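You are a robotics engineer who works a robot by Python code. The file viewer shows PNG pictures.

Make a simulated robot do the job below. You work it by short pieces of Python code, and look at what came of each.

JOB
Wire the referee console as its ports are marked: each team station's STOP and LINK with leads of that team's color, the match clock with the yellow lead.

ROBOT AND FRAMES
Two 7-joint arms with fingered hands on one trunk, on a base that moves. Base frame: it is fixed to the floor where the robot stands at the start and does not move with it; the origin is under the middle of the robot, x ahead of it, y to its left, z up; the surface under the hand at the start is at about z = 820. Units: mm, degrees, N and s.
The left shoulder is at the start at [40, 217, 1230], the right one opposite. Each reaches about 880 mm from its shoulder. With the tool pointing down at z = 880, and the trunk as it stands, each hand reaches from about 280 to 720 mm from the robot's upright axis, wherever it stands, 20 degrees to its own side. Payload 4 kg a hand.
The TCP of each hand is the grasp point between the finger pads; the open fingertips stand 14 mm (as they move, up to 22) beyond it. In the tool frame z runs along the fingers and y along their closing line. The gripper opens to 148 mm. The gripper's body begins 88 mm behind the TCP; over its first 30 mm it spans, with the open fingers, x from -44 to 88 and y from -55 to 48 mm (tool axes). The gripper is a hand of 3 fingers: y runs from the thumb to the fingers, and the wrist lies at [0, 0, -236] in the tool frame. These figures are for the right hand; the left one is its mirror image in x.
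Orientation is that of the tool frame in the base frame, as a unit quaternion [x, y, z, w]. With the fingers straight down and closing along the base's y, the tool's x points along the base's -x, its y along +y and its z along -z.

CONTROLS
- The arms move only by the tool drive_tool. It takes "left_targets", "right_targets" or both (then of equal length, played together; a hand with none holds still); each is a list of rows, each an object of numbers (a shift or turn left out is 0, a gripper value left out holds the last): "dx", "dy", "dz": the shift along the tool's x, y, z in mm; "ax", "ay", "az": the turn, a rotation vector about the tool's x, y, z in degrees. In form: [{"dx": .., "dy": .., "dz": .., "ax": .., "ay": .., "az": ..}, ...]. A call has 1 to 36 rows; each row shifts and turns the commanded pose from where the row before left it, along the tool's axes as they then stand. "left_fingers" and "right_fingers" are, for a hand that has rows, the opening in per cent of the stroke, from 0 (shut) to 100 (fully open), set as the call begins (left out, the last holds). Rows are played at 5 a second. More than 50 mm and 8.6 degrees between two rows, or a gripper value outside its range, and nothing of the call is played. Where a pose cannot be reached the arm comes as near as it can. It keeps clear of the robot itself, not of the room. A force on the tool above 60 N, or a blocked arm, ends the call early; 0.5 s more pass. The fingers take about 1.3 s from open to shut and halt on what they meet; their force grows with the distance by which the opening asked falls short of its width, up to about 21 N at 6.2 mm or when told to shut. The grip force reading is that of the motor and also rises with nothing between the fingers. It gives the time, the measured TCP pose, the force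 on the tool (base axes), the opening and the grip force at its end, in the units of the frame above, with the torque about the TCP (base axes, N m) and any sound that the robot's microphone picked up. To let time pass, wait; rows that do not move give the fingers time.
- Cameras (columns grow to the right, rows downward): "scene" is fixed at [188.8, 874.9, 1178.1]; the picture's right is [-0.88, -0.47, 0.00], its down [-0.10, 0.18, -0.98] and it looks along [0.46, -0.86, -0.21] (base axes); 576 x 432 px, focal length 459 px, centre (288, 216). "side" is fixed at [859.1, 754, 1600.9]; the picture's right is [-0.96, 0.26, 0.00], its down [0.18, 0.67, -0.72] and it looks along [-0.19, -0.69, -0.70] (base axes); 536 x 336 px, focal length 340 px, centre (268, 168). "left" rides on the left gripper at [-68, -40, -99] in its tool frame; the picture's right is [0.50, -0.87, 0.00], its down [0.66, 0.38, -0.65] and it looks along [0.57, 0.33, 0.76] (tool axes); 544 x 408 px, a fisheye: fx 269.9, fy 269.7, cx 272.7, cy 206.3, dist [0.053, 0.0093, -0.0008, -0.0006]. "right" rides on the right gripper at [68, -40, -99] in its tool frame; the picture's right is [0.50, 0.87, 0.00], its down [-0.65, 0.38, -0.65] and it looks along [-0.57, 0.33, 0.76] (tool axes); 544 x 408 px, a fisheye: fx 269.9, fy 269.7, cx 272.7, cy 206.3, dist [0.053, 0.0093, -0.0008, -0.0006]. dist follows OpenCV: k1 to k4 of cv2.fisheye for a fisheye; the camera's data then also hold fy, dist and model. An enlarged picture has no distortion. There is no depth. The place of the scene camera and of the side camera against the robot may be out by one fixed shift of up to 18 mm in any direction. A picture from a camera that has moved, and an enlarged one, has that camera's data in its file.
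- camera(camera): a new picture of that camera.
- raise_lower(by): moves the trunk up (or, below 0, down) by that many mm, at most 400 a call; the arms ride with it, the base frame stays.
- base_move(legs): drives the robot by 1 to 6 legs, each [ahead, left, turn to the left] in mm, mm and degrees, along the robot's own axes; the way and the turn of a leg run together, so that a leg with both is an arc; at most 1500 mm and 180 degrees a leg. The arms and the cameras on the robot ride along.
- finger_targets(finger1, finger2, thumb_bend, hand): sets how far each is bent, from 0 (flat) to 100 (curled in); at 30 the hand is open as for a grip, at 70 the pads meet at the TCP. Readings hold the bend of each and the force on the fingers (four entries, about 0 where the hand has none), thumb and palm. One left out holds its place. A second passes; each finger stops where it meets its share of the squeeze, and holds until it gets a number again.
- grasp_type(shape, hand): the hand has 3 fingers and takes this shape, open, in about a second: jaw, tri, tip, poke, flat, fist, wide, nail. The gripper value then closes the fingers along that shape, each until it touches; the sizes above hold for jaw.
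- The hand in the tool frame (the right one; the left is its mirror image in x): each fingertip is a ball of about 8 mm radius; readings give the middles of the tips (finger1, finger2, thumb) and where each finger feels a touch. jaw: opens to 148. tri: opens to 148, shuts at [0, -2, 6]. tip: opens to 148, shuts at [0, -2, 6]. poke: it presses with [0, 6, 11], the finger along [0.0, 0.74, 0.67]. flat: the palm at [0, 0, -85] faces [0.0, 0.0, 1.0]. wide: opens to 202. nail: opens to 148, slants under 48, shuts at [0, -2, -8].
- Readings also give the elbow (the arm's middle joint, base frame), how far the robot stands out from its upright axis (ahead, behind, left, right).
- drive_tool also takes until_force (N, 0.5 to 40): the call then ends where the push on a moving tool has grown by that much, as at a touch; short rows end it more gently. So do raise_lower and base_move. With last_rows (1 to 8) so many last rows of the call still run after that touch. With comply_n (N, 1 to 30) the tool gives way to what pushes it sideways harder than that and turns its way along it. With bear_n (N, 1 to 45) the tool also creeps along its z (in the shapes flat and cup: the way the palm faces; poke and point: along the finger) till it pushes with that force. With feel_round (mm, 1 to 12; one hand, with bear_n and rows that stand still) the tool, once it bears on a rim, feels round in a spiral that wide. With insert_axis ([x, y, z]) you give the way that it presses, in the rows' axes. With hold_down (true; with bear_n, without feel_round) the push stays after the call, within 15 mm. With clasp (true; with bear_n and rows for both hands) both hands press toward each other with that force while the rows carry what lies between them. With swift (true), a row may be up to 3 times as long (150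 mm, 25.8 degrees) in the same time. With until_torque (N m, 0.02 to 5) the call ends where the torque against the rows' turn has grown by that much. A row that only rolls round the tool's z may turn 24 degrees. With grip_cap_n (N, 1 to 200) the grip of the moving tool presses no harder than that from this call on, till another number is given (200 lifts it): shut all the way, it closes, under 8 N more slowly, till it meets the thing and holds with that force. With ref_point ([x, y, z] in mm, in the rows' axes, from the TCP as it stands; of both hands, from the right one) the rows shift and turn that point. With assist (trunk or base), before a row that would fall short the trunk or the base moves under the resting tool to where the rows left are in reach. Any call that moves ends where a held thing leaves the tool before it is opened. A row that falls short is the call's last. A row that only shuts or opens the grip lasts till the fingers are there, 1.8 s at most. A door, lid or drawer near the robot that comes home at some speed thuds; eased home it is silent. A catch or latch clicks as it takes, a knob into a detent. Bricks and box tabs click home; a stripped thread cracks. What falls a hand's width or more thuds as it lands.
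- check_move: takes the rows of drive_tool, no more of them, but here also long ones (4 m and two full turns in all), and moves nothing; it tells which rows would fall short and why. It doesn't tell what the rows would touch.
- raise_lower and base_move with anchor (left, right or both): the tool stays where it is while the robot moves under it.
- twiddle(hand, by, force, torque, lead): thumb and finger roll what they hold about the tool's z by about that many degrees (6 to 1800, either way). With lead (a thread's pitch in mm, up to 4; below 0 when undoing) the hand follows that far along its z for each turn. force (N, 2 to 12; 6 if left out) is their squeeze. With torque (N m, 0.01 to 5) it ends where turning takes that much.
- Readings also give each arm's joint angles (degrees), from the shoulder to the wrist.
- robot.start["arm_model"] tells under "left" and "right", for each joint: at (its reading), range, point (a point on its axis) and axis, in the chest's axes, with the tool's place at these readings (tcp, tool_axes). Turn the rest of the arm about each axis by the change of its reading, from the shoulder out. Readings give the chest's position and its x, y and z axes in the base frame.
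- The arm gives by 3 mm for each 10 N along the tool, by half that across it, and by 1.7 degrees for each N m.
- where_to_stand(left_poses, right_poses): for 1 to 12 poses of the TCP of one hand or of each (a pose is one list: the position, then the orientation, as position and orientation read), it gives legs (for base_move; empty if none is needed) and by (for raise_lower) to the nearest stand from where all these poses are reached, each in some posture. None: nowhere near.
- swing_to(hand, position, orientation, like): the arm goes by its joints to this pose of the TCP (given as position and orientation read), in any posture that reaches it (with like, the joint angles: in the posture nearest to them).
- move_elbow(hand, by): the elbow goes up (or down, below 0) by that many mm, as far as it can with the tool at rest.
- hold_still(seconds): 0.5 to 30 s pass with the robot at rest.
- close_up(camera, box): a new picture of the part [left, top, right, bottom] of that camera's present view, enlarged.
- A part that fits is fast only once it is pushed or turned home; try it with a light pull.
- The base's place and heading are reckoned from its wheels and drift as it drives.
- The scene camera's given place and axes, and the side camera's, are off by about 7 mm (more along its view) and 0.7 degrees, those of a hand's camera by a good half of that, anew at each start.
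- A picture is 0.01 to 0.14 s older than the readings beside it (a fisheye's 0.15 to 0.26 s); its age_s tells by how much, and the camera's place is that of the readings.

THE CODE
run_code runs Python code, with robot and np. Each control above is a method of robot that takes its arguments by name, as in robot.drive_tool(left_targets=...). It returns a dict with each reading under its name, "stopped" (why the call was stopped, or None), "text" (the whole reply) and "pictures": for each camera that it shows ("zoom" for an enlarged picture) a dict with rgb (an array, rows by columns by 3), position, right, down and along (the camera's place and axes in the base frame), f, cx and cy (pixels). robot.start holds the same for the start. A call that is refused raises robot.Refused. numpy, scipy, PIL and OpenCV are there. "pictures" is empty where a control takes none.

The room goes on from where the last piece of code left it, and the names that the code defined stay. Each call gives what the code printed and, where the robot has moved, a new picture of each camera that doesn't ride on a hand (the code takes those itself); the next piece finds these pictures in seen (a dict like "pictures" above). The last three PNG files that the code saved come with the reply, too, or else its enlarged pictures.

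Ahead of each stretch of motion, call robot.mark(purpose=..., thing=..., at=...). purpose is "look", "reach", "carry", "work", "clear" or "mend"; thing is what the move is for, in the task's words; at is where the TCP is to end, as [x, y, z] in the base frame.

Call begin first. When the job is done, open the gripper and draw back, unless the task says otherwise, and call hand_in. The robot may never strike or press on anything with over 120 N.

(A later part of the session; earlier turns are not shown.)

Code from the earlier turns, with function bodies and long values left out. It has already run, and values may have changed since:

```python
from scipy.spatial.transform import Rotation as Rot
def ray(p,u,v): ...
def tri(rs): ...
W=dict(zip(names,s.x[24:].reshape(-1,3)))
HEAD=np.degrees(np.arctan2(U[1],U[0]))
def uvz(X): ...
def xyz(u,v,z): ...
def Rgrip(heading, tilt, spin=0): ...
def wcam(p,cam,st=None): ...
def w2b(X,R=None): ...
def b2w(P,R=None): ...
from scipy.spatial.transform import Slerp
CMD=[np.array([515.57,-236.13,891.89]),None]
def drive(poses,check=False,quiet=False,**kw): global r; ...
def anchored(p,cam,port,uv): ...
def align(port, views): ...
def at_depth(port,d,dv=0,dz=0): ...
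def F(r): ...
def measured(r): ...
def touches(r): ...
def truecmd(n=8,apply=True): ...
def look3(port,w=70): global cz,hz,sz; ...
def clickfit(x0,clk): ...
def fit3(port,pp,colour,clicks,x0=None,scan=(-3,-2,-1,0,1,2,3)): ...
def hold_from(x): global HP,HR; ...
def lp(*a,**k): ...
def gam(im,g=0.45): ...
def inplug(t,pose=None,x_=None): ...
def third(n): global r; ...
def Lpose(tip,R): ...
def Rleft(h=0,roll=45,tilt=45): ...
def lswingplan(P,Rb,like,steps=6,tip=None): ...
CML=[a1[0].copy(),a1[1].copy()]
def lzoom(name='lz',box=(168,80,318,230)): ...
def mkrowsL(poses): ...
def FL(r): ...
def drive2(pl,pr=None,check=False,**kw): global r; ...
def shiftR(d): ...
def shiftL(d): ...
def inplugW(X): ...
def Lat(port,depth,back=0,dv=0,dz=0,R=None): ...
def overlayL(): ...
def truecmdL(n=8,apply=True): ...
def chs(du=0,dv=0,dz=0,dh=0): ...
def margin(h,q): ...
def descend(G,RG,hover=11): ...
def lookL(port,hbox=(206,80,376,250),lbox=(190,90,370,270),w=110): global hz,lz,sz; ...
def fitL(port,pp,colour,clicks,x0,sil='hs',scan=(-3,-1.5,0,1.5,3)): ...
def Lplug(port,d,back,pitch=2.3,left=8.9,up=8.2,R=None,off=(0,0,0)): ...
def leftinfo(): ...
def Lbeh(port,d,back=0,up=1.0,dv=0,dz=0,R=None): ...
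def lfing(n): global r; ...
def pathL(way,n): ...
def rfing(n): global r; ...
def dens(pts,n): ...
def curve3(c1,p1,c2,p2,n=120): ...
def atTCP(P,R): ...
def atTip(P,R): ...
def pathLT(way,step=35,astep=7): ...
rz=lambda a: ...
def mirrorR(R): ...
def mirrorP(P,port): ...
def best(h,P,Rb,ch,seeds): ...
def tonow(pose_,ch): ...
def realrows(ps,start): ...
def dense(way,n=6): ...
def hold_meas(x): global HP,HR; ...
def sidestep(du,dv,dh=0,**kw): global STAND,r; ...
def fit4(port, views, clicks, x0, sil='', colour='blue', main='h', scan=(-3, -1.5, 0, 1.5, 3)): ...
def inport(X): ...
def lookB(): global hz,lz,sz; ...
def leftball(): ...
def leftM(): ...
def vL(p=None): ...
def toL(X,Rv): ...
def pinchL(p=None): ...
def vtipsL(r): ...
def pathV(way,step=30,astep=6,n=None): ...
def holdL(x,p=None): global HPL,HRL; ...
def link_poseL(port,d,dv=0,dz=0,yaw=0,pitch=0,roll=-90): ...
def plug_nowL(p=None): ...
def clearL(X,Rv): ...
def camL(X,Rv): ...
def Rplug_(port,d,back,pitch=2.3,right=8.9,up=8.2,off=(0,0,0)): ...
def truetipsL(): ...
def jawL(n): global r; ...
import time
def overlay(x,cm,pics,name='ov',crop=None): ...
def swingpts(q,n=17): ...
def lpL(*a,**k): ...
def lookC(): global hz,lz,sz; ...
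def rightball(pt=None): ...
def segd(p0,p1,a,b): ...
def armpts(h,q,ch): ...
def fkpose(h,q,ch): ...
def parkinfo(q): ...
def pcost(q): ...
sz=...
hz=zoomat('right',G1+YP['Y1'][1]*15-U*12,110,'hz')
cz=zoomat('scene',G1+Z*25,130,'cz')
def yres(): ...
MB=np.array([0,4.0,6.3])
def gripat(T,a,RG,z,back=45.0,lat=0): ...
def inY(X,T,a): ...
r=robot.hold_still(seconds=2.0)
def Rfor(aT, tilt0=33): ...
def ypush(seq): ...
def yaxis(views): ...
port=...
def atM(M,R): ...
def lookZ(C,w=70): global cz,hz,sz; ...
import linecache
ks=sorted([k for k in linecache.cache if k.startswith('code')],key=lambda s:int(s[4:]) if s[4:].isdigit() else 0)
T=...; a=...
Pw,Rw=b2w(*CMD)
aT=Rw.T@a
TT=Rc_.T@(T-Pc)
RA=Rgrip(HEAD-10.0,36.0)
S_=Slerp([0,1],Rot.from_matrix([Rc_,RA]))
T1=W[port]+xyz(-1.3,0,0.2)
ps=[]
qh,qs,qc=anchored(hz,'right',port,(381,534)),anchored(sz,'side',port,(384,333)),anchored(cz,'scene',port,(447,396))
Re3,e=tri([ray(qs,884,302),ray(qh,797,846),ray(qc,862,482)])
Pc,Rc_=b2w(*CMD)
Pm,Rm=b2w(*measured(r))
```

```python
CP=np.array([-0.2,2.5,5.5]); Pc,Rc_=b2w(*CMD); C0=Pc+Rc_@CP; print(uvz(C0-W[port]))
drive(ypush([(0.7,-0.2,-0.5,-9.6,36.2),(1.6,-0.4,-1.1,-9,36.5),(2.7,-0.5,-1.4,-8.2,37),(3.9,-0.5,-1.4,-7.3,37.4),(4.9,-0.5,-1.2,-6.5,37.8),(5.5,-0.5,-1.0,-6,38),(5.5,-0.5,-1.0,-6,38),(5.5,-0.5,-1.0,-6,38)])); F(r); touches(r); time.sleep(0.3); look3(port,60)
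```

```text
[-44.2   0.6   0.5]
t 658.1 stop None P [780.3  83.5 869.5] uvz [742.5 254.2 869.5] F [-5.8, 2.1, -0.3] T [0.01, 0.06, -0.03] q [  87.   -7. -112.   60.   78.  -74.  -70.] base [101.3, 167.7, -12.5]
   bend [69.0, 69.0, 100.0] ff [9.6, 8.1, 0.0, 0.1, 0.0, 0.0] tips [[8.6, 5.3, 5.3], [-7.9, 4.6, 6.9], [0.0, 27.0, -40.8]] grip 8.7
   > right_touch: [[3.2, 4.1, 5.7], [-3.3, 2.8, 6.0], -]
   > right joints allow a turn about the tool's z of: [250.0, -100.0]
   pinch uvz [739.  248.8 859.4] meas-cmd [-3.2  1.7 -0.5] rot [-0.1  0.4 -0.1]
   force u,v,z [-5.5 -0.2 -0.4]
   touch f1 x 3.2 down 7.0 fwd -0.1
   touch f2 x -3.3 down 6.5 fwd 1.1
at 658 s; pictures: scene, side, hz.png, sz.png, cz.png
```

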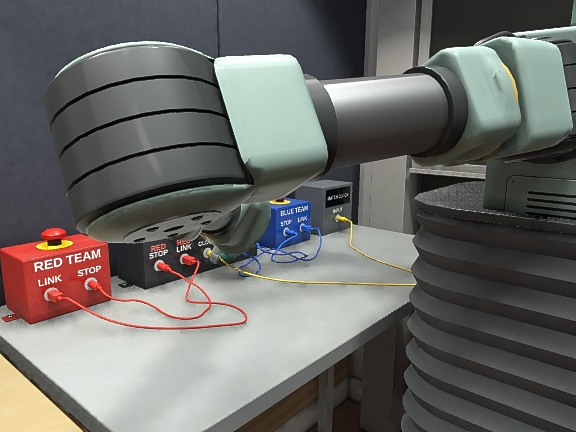

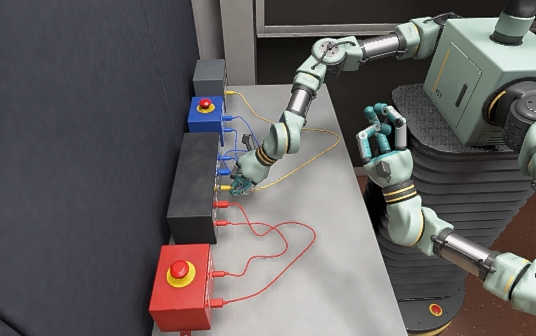

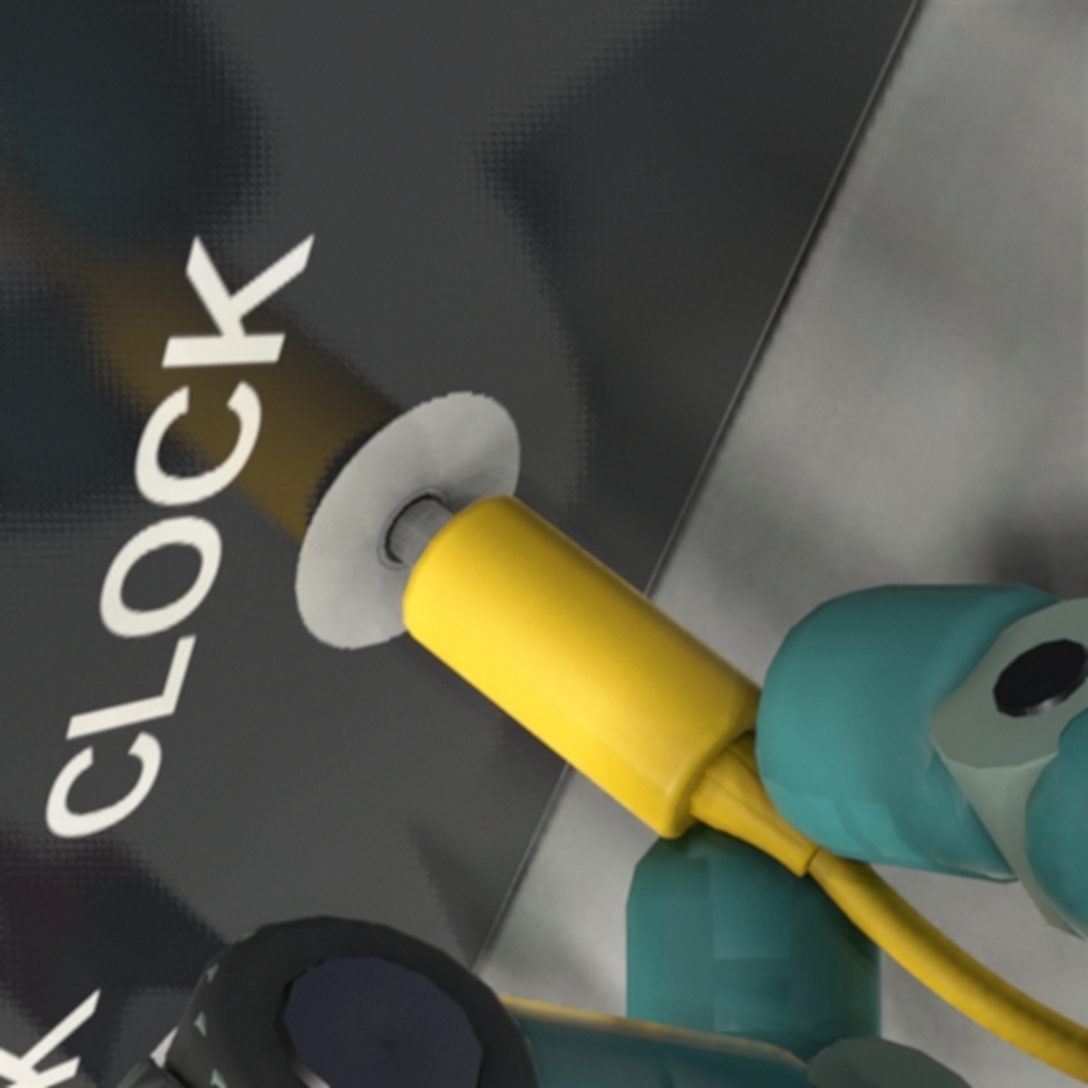

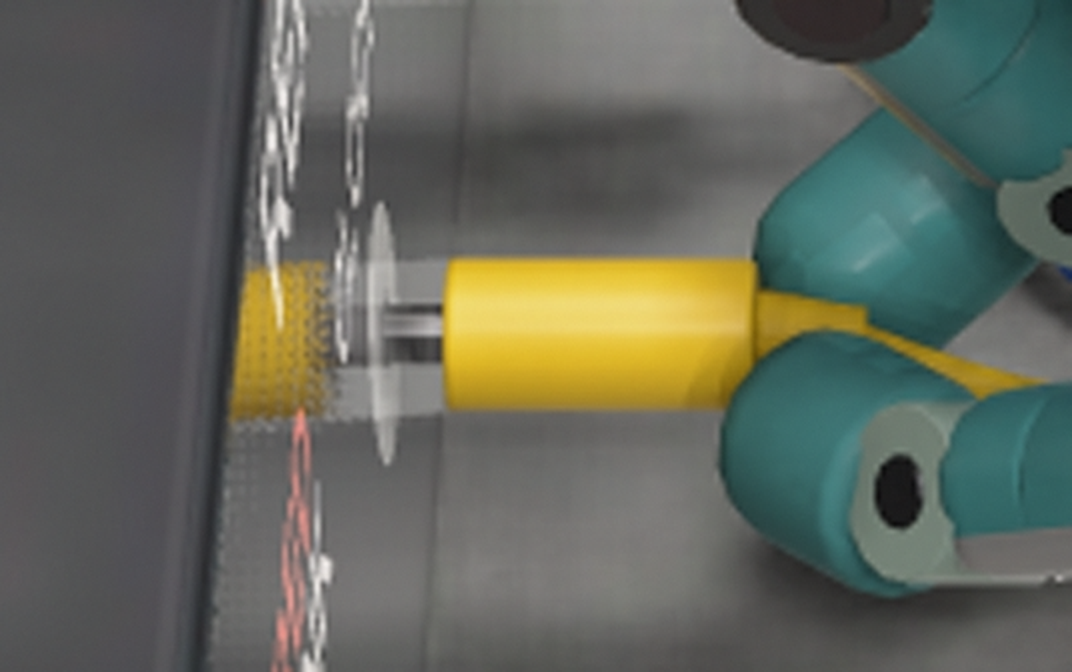

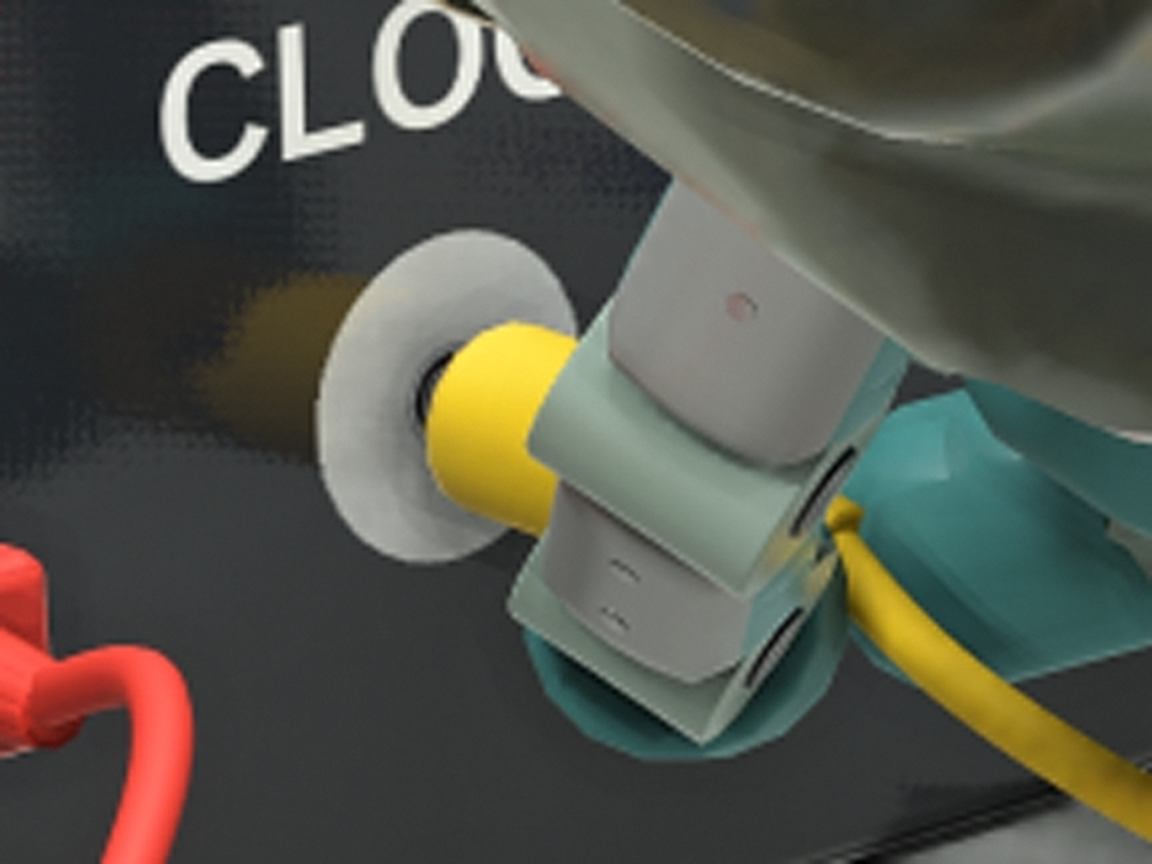

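```python
yaxis([(hz,'right',(411,531),(462,561),(715,765)),(sz,'side',(384,333),(460,334),(720,335)),(cz,'scene',(447,396),(497,417),(843,517))])
qh,qs,qc=anchored(hz,'right',port,(411,531)),anchored(sz,'side',port,(384,333)),anchored(cz,'scene',port,(447,396))
Re3,e=tri([ray(qs,866,322),ray(qh,815,858),ray(qc,843,517)]); print('relief end',uvz(Re3-W[port]),np.round(e,1))
```

```text
right port residual [ 2.  -1.2  0.7]
   side port residual [ 0.1  0.6 -0.5]
   scene port residual [-0.1 -0.1 -0. ]
axis offset (v,z) at 5 mm [-0.4 -0.7] at 42 mm [ 0.1 -1.2]
   right port residual [ 2.  -1.2  0.7]
   side port residual [ 0.1  0.6 -0.5]
   scene port residual [-0.1 -0.1 -0. ]
relief end [-43.9   0.4  -0.3] [0.2 0.5 0.6]
at 658 s; pictures: none, as the robot has not moved
```

```python
drive(ypush([(5.5+d_,-0.5+0.03*d_,-1.0+z_,-6+0.2*d_,38) for d_,z_ in ((1.2,0.9),(2.8,1.8),(4.5,2.6),(6.2,3.2),(7.7,3.5),(8.6,3.6),(8.6,3.6),(8.6,3.6))])); F(r); touches(r); time.sleep(0.3); look3(port,60)
```

```text
t 659.9 stop None P [786.4  85.  871.9] uvz [748.1 257.  871.9] F [-15.2, 3.0, -2.7] T [0.02, 0.13, -0.02] q [  87.   -7. -112.   58.   79.  -72.  -74.] base [101.2, 167.7, -12.5]
   bend [70.0, 70.0, 100.0] ff [11.0, 10.9, 0.0, 0.0, 0.1, 0.0] tips [[8.6, 2.9, 5.4], [-8.2, 3.2, 5.2], [-0.2, 27.6, -40.1]] grip 10.8
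   > right_touch: [[4.4, -0.2, 6.7], [-4.5, 0.7, 6.8], -]
   > right joints allow a turn about the tool's z of: [280.0, -90.0]
   pinch uvz [744.  250.1 861.9] meas-cmd [-6.4  3.7 -1.7] rot [ 0.2  0.7 -0. ]
   force u,v,z [-15.1  -0.   -2.1]
   touch f1 x 4.4 down 5.4 fwd 4.0
   touch f2 x -4.5 down 6.0 fwd 3.3
at 660 s; pictures: scene, side, hz.png, sz.png, cz.png
```

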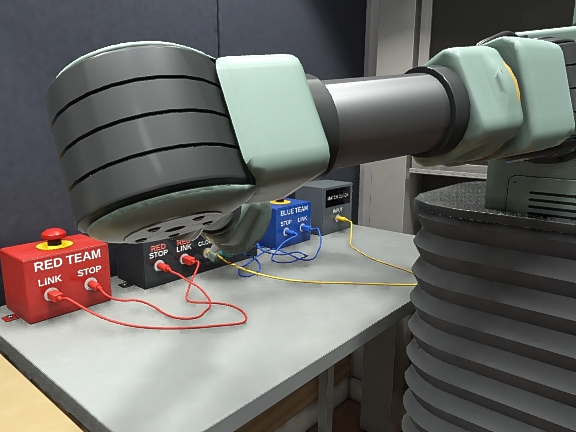

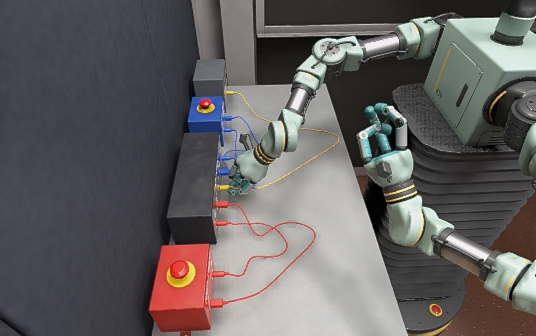

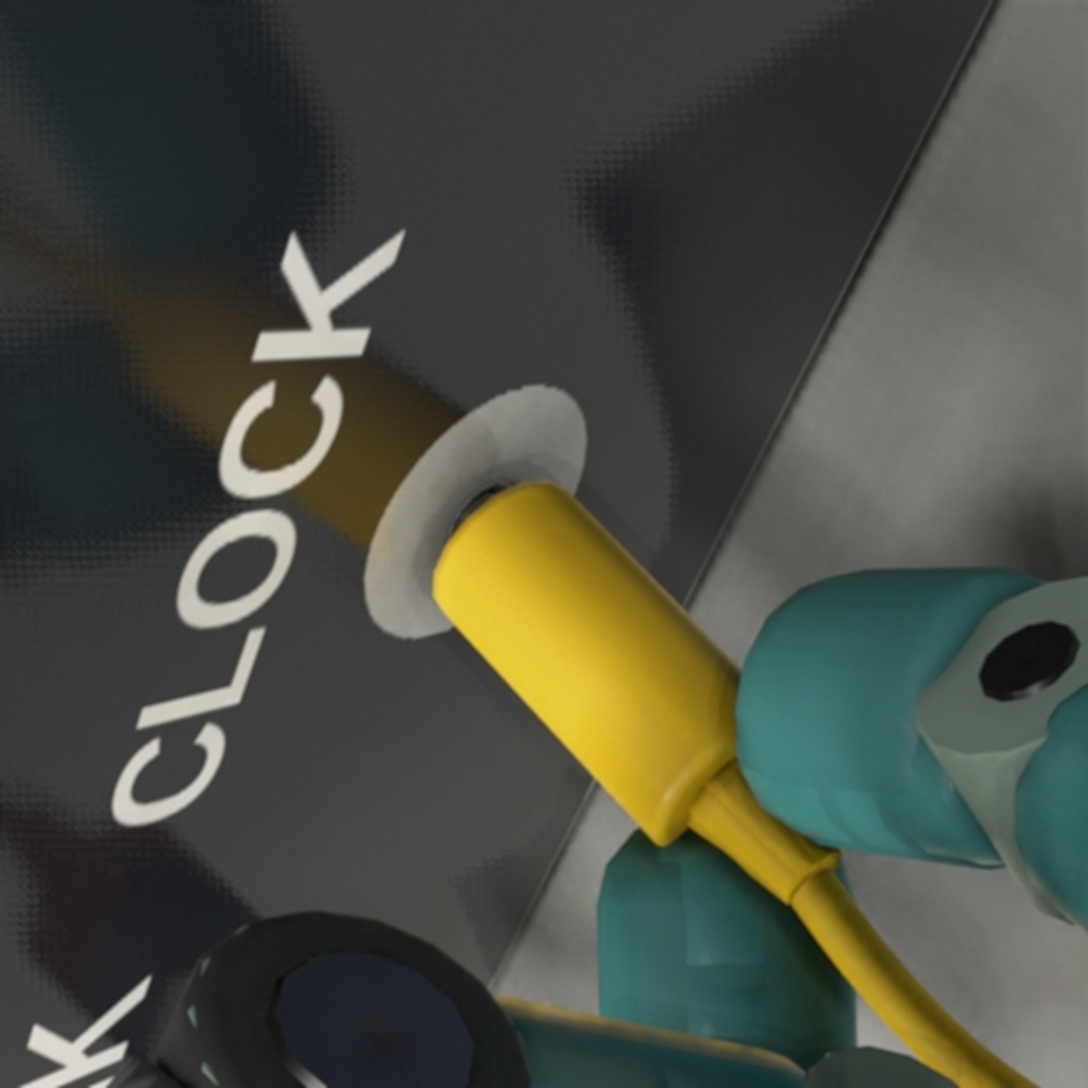

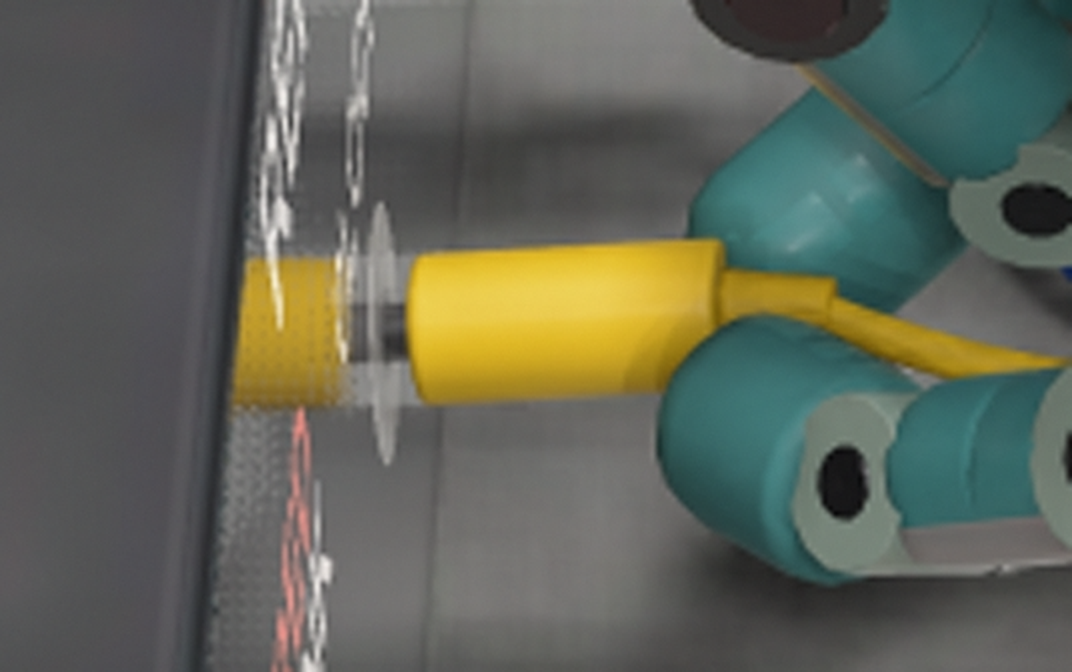

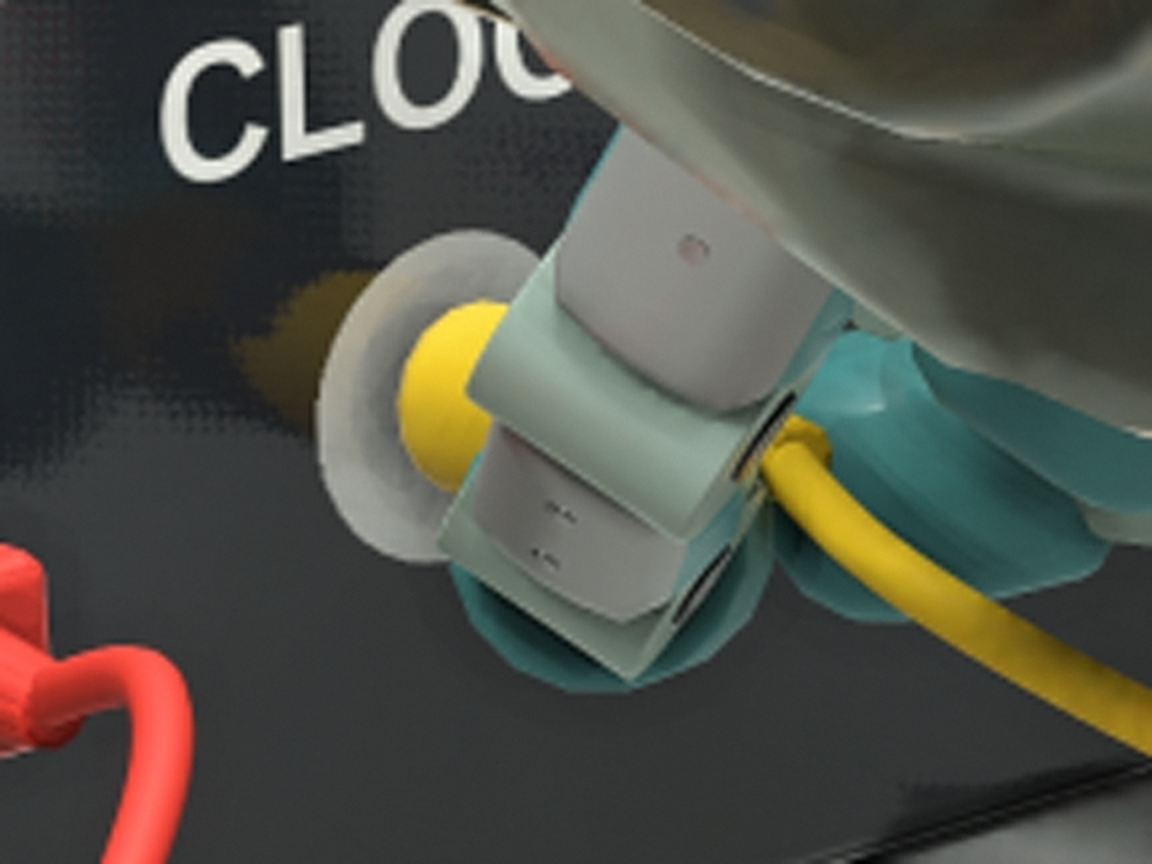

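```python
yaxis([(hz,'right',(477,522),(503,545),(700,765)),(sz,'side',(384,333),(430,329),(650,318)),(cz,'scene',(447,396),(483,398),(797,446))])
qh,qs,qc=anchored(hz,'right',port,(477,522)),anchored(sz,'side',port,(384,333)),anchored(cz,'scene',port,(447,396))
Re3,e=tri([ray(qs,834,303),ray(qh,813,880),ray(qc,797,448)]); print('relief end',uvz(Re3-W[port]),np.round(e,1))
```

```text
right port residual [1.3 0.1 0.9]
   side port residual [ 0.1  0.6 -0.5]
   scene port residual [-0.1 -0.1 -0. ]
axis offset (v,z) at 5 mm [0.  0.6] at 42 mm [2.9 4.8]
   right port residual [1.3 0.1 0.9]
   side port residual [ 0.1  0.6 -0.5]
   scene port residual [-0.1 -0.1 -0. ]
relief end [-41.4   2.5   4.6] [0.2 0.4 0.5]
at 660 s; pictures: none, as the robot has not moved
```

```python
drive([shiftR(xyz(*d)) for d in ((-0.6,-0.5,-0.9),(-0.9,-1.1,-1.9),(-0.9,-1.6,-2.7),(-0.6,-1.9,-3.3),(-0.2,-2.1,-3.6),(0,-2.1,-3.6),(0,-2.1,-3.6),(0,-2.1,-3.6))]); F(r); touches(r); time.sleep(0.3); look3(port,60)
```

```text
t 661.7 stop None P [787.8  81.5 868.3] uvz [750.2 253.9 868.3] F [-12.2, 4.3, -1.0] T [0.02, 0.04, 0.06] q [  86.   -6. -112.   58.   78.  -72.  -74.] base [101.4, 167.7, -12.5]
   bend [70.0, 71.0, 100.0] ff [7.7, 11.3, 0.1, 0.0, 0.0, 0.0] tips [[8.5, 0.1, 5.3], [-8.8, 0.6, 4.7], [-0.2, 27.6, -40.1]] grip 9.3
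   > right_touch: [[4.7, -2.0, 5.6], [-5.3, -2.8, 6.3], -]
   > right joints allow a turn about the tool's z of: [280.0, -90.0]
   > heard: snap
   pinch uvz [744.8 248.2 858. ] meas-cmd [-5.6  3.6 -2. ] rot [0.3 0.5 0.2]
   force u,v,z [-12.    1.1  -1.2]
   touch f1 x 4.7 down 3.4 fwd 4.9
   touch f2 x -5.3 down 3.6 fwd 5.9
at 662 s; pictures: scene, side, hz.png, sz.png, cz.png
```

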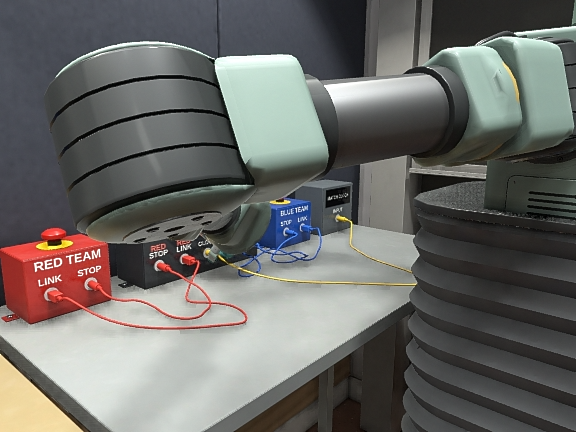

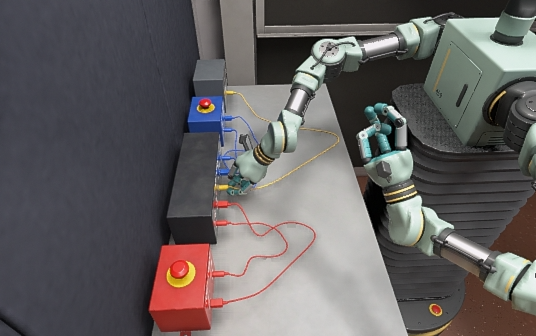

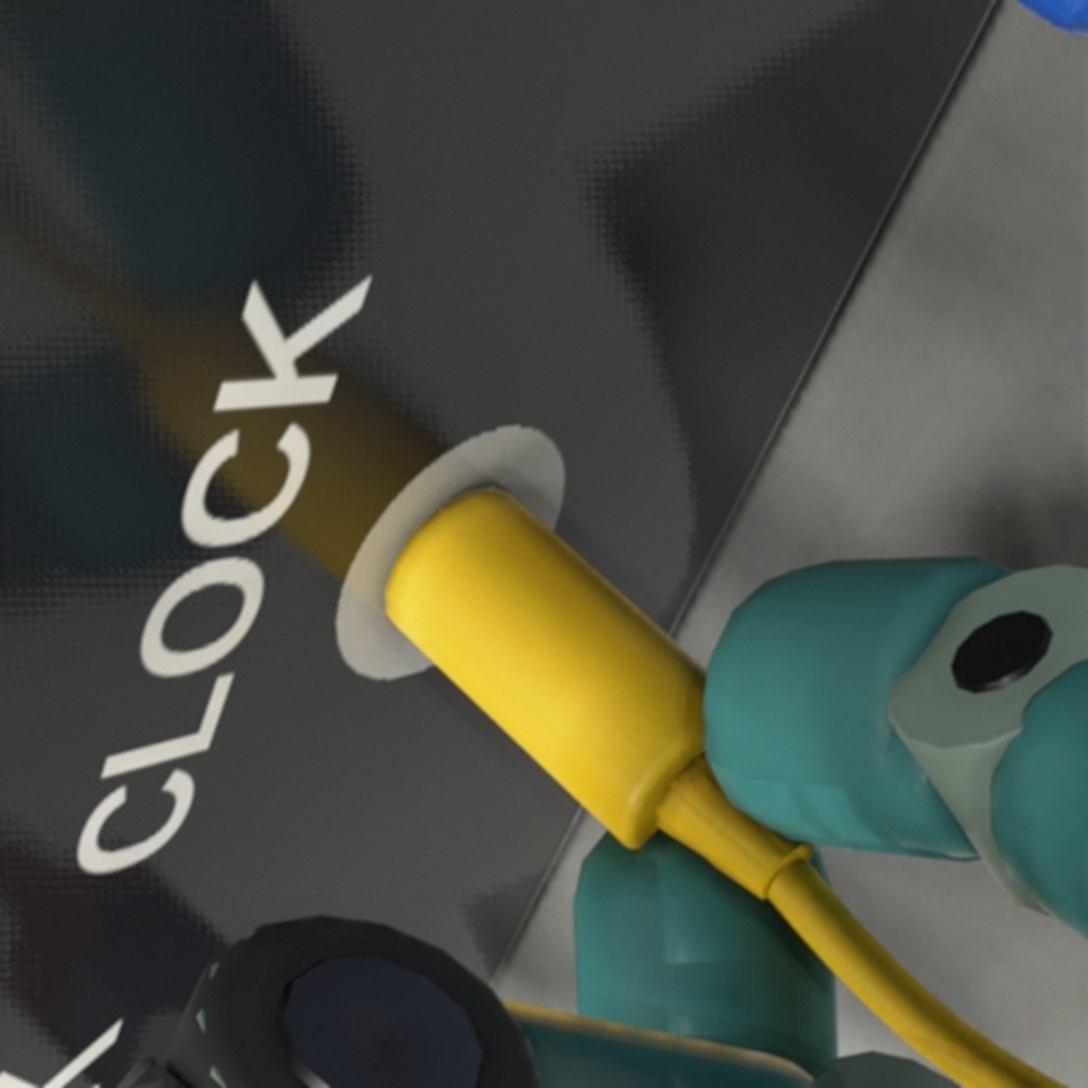

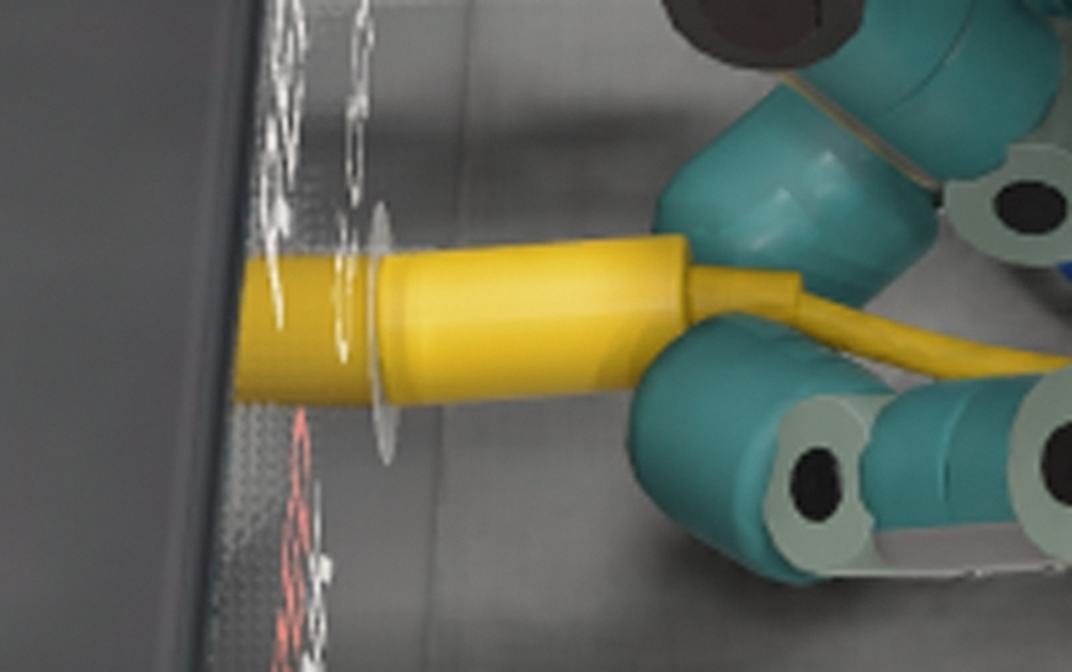

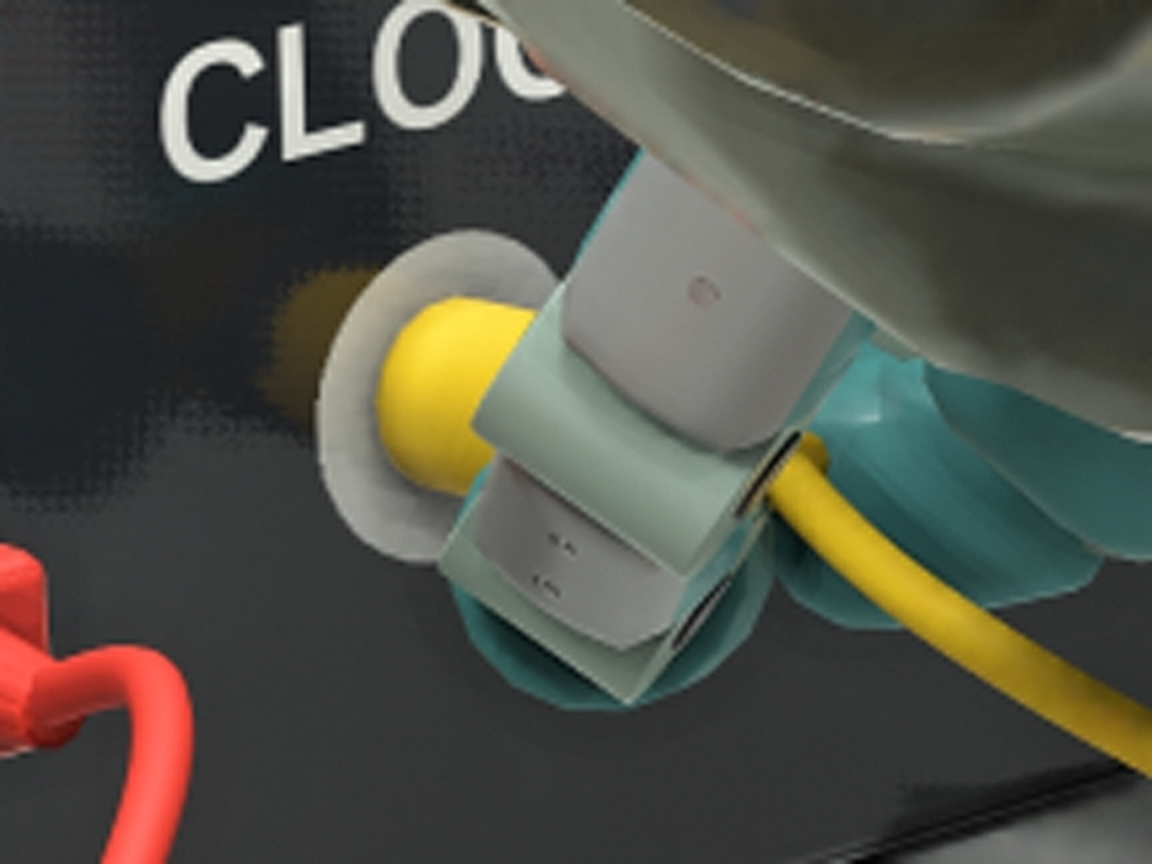

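```python
yaxis([(hz,'right',(451,560),(455,555),(675,760)),(sz,'side',(384,333),(400,329),(620,315)),(cz,'scene',(447,396),(462,395),(795,459))])
qh,qs,qc=anchored(hz,'right',port,(451,560)),anchored(sz,'side',port,(384,333)),anchored(cz,'scene',port,(447,396))
Re3,e=tri([ray(qs,800,298),ray(qh,787,873),ray(qc,795,459)]); print('relief end',uvz(Re3-W[port]),np.round(e,1))
```

```text
right port residual [ 2.3 -0.7  1.1]
   side port residual [ 0.1  0.6 -0.5]
   scene port residual [-0.1 -0.1 -0. ]
axis offset (v,z) at 5 mm [-0.5  0.3] at 42 mm [-0.4  2.5]
   right port residual [ 2.3 -0.7  1.1]
   side port residual [ 0.1  0.6 -0.5]
   scene port residual [-0.1 -0.1 -0. ]
relief end [-38.3   0.    2.7] [0.2 0.6 0.5]
at 662 s; pictures: none, as the robot has not moved
```

```python
robot.mark(purpose='work',thing='light pull on the yellow plug in the console CLOCK port',at=list(map(float,shiftR(xyz(-9.5,1.0,-3.8))[0])))
drive([shiftR(xyz(*d)) for d in ((-1.8,0.2,-1.3),(-4.2,0.5,-2.5),(-6.6,0.8,-3.3),(-8.5,1.0,-3.7),(-9.5,1.0,-3.8),(-9.5,1.0,-3.8),(-9.5,1.0,-3.8))]); F(r); touches(r); time.sleep(0.3); look3(port,60)
```

```text
t 663.6 stop stopped in row 7 (right hand): the held thing left the tool; the commanded pose is now the measured one P [783.8  80.3 867.5] uvz [746.6 251.8 867.5] F [0.2, 0.2, -1.6] T [0.02, 0.0, -0.02] q [  86.   -6. -112.   60.   77.  -73.  -72.] base [101.3, 167.7, -12.5]
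   bend [70.0, 71.0, 100.0] ff [0.9, 0.5, 0.1, 0.0, 0.1, 0.0] tips [[6.4, 5.1, 5.7], [-5.7, 4.3, 5.3], [0.1, 26.9, -41.1]] grip 0.7
   > right_touch: [[2.2, -0.4, 1.3], [-0.7, -1.3, 2.3], -]
   > right joints allow a turn about the tool's z of: [280.0, -100.0]
   > stopped in row 7 (right hand): the held thing left the tool; the commanded pose is now the measured one
   pinch uvz [743.  246.4 856.6] meas-cmd [ 1.2 -0.7  0.4] rot [ 0.1  0.  -0.2]
   force u,v,z [ 2.2  0.8 -0.5]
   touch f1 x 2.2 down 0.8 fwd 1.1
   touch f2 x -0.7 down 1.1 fwd 2.4
at 664 s; pictures: scene, side, hz.png, sz.png, cz.png
```

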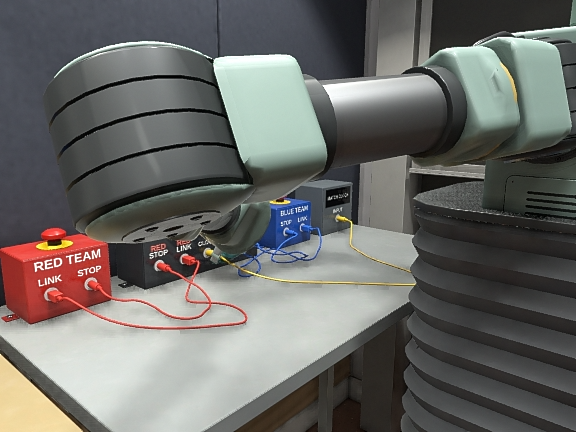

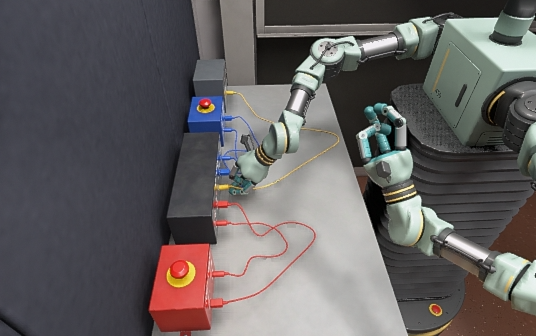

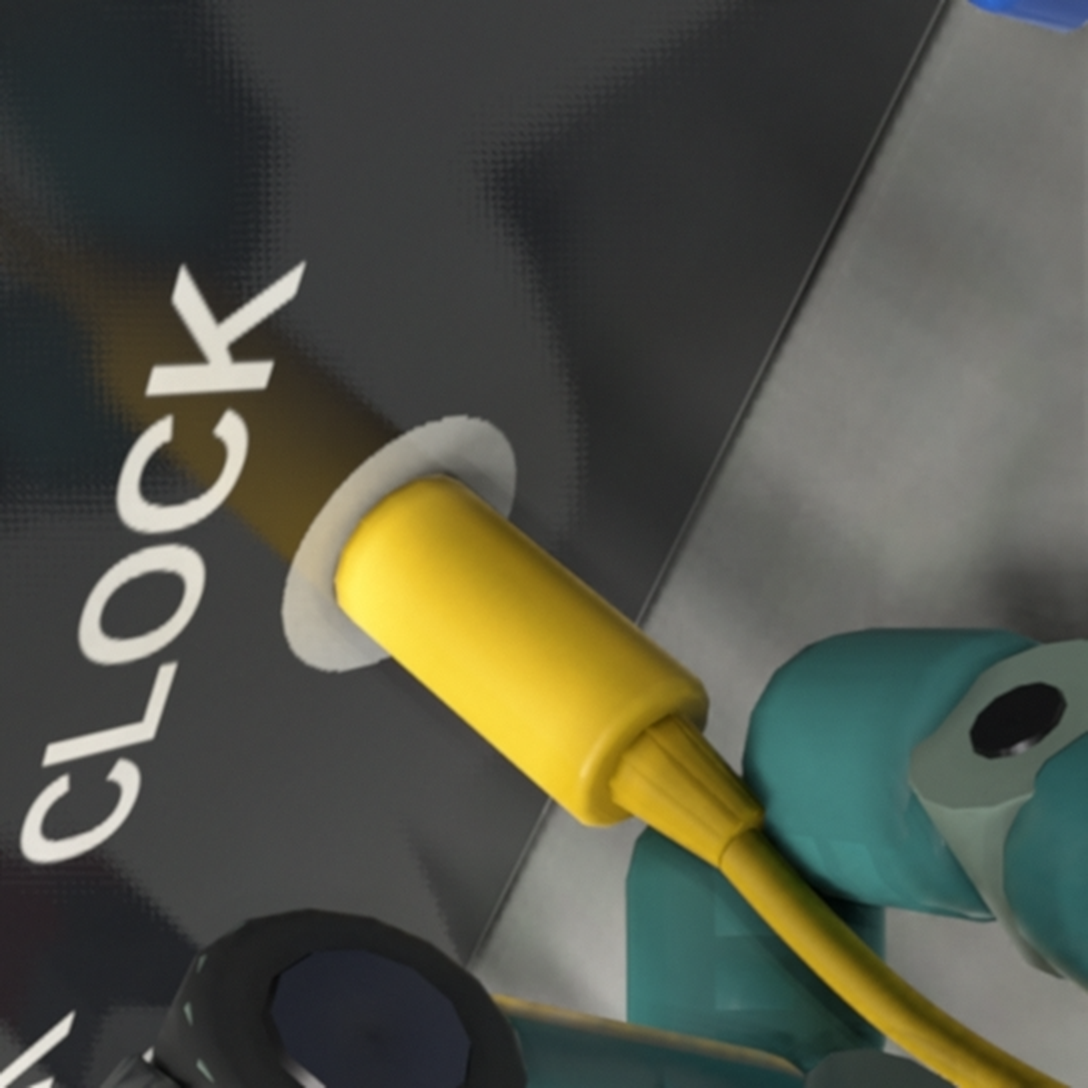

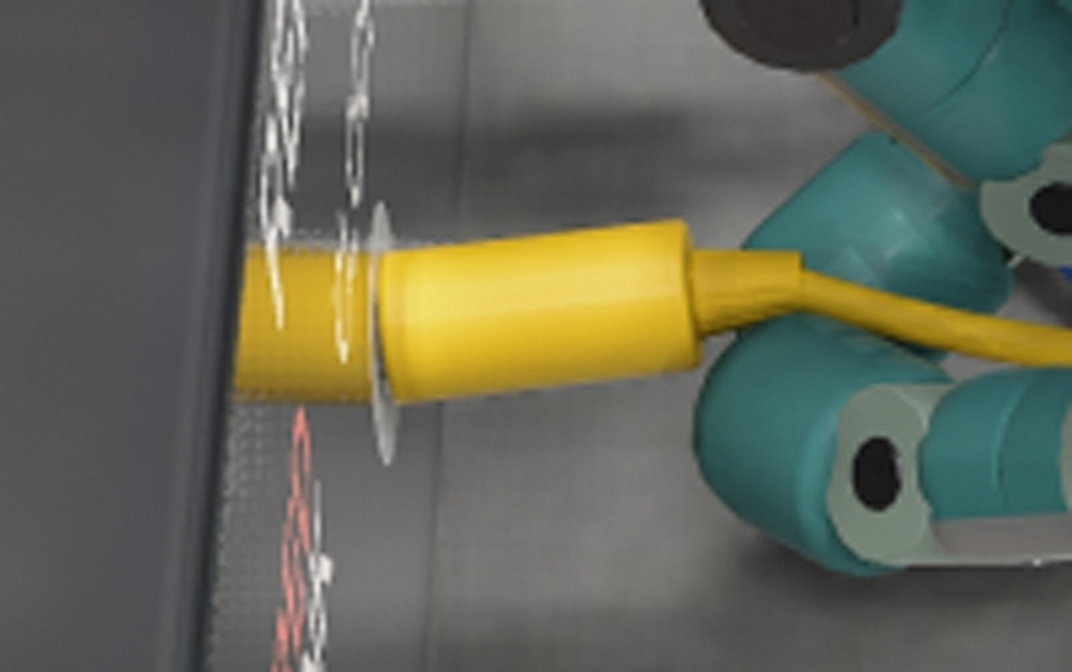

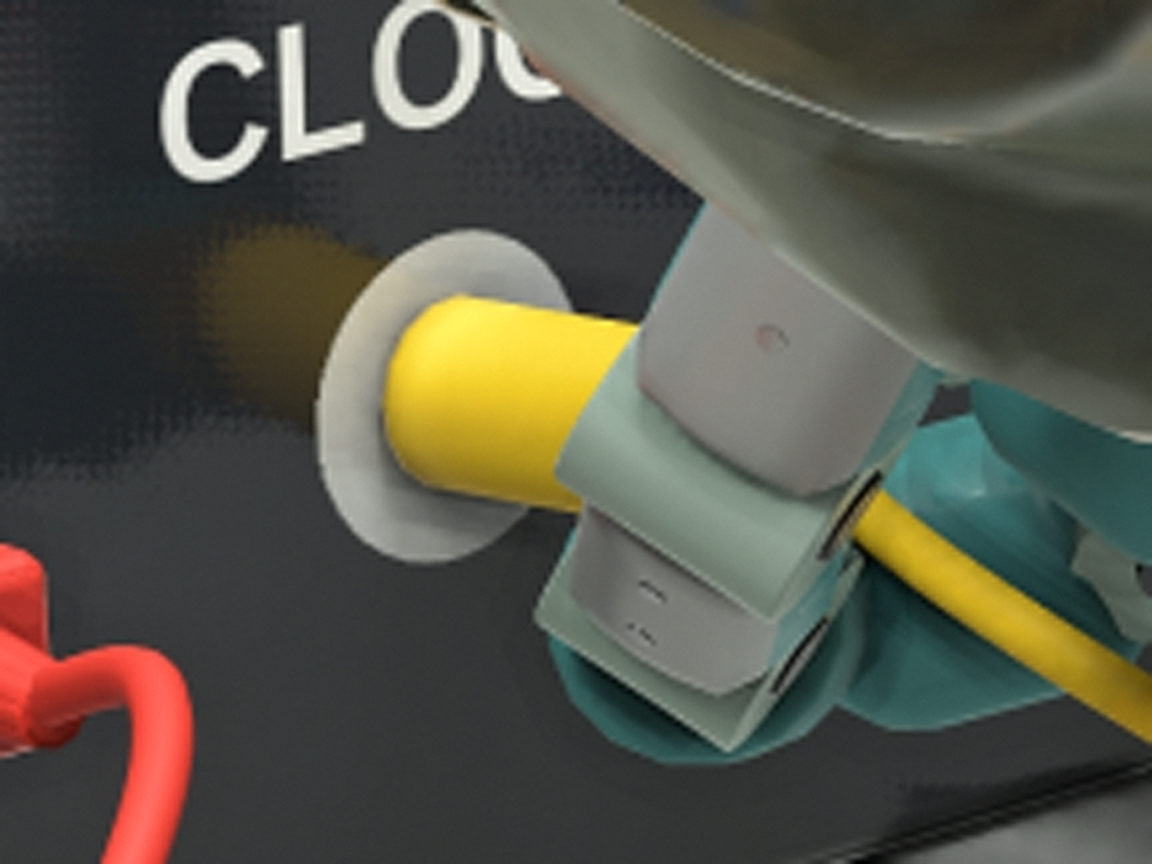

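```python
robot.mark(purpose='clear',thing='yellow plug in the console CLOCK port',at=list(map(float,shiftR(xyz(-40,0,70))[0])))
rfing(64); time.sleep(0.3); look3(port,60); truecmd()
print(r['left_joint angles'],r['right_joint angles'],r['left_bend'],r['chest position'],r['left_elbow'] if 'left_elbow' in r else [k for k in r])
print(uvz(b2w(*CML)[0]),np.round([uvz(b2w(*CML)[1][:,i]) for i in range(3)],2))
```

```text
t 665.0 [64.0, 64.0, 100.0] [[16.8, 10.0, 5.6], [-15.4, 9.3, 5.7]] ff [0.1, 0.0, 0.1, 0.0, 0.0, 0.1]
   force u,v,z [ 0.1  0.2 -0.5]
   true cmd - CMD [-0.7  0.8  0.4] sd 0.28
[75.2, 77.6, -101.2, 131.6, 41.4, 64.5, 158.5] [86.5, -5.8, -112.1, 60.5, 76.9, -72.7, -71.7] [100.0, 63.0, 58.0] [108.4, 169.2, 1182.7] [366.0, 689.2, 1149.0]
[ 444.   369.3 1200.5] [[-0.8 -0.5 -0.2]
 [ 0.5 -0.4 -0.8]
 [ 0.3 -0.7  0.6]]
at 665 s; pictures: scene, side, hz.png, sz.png, cz.png
```

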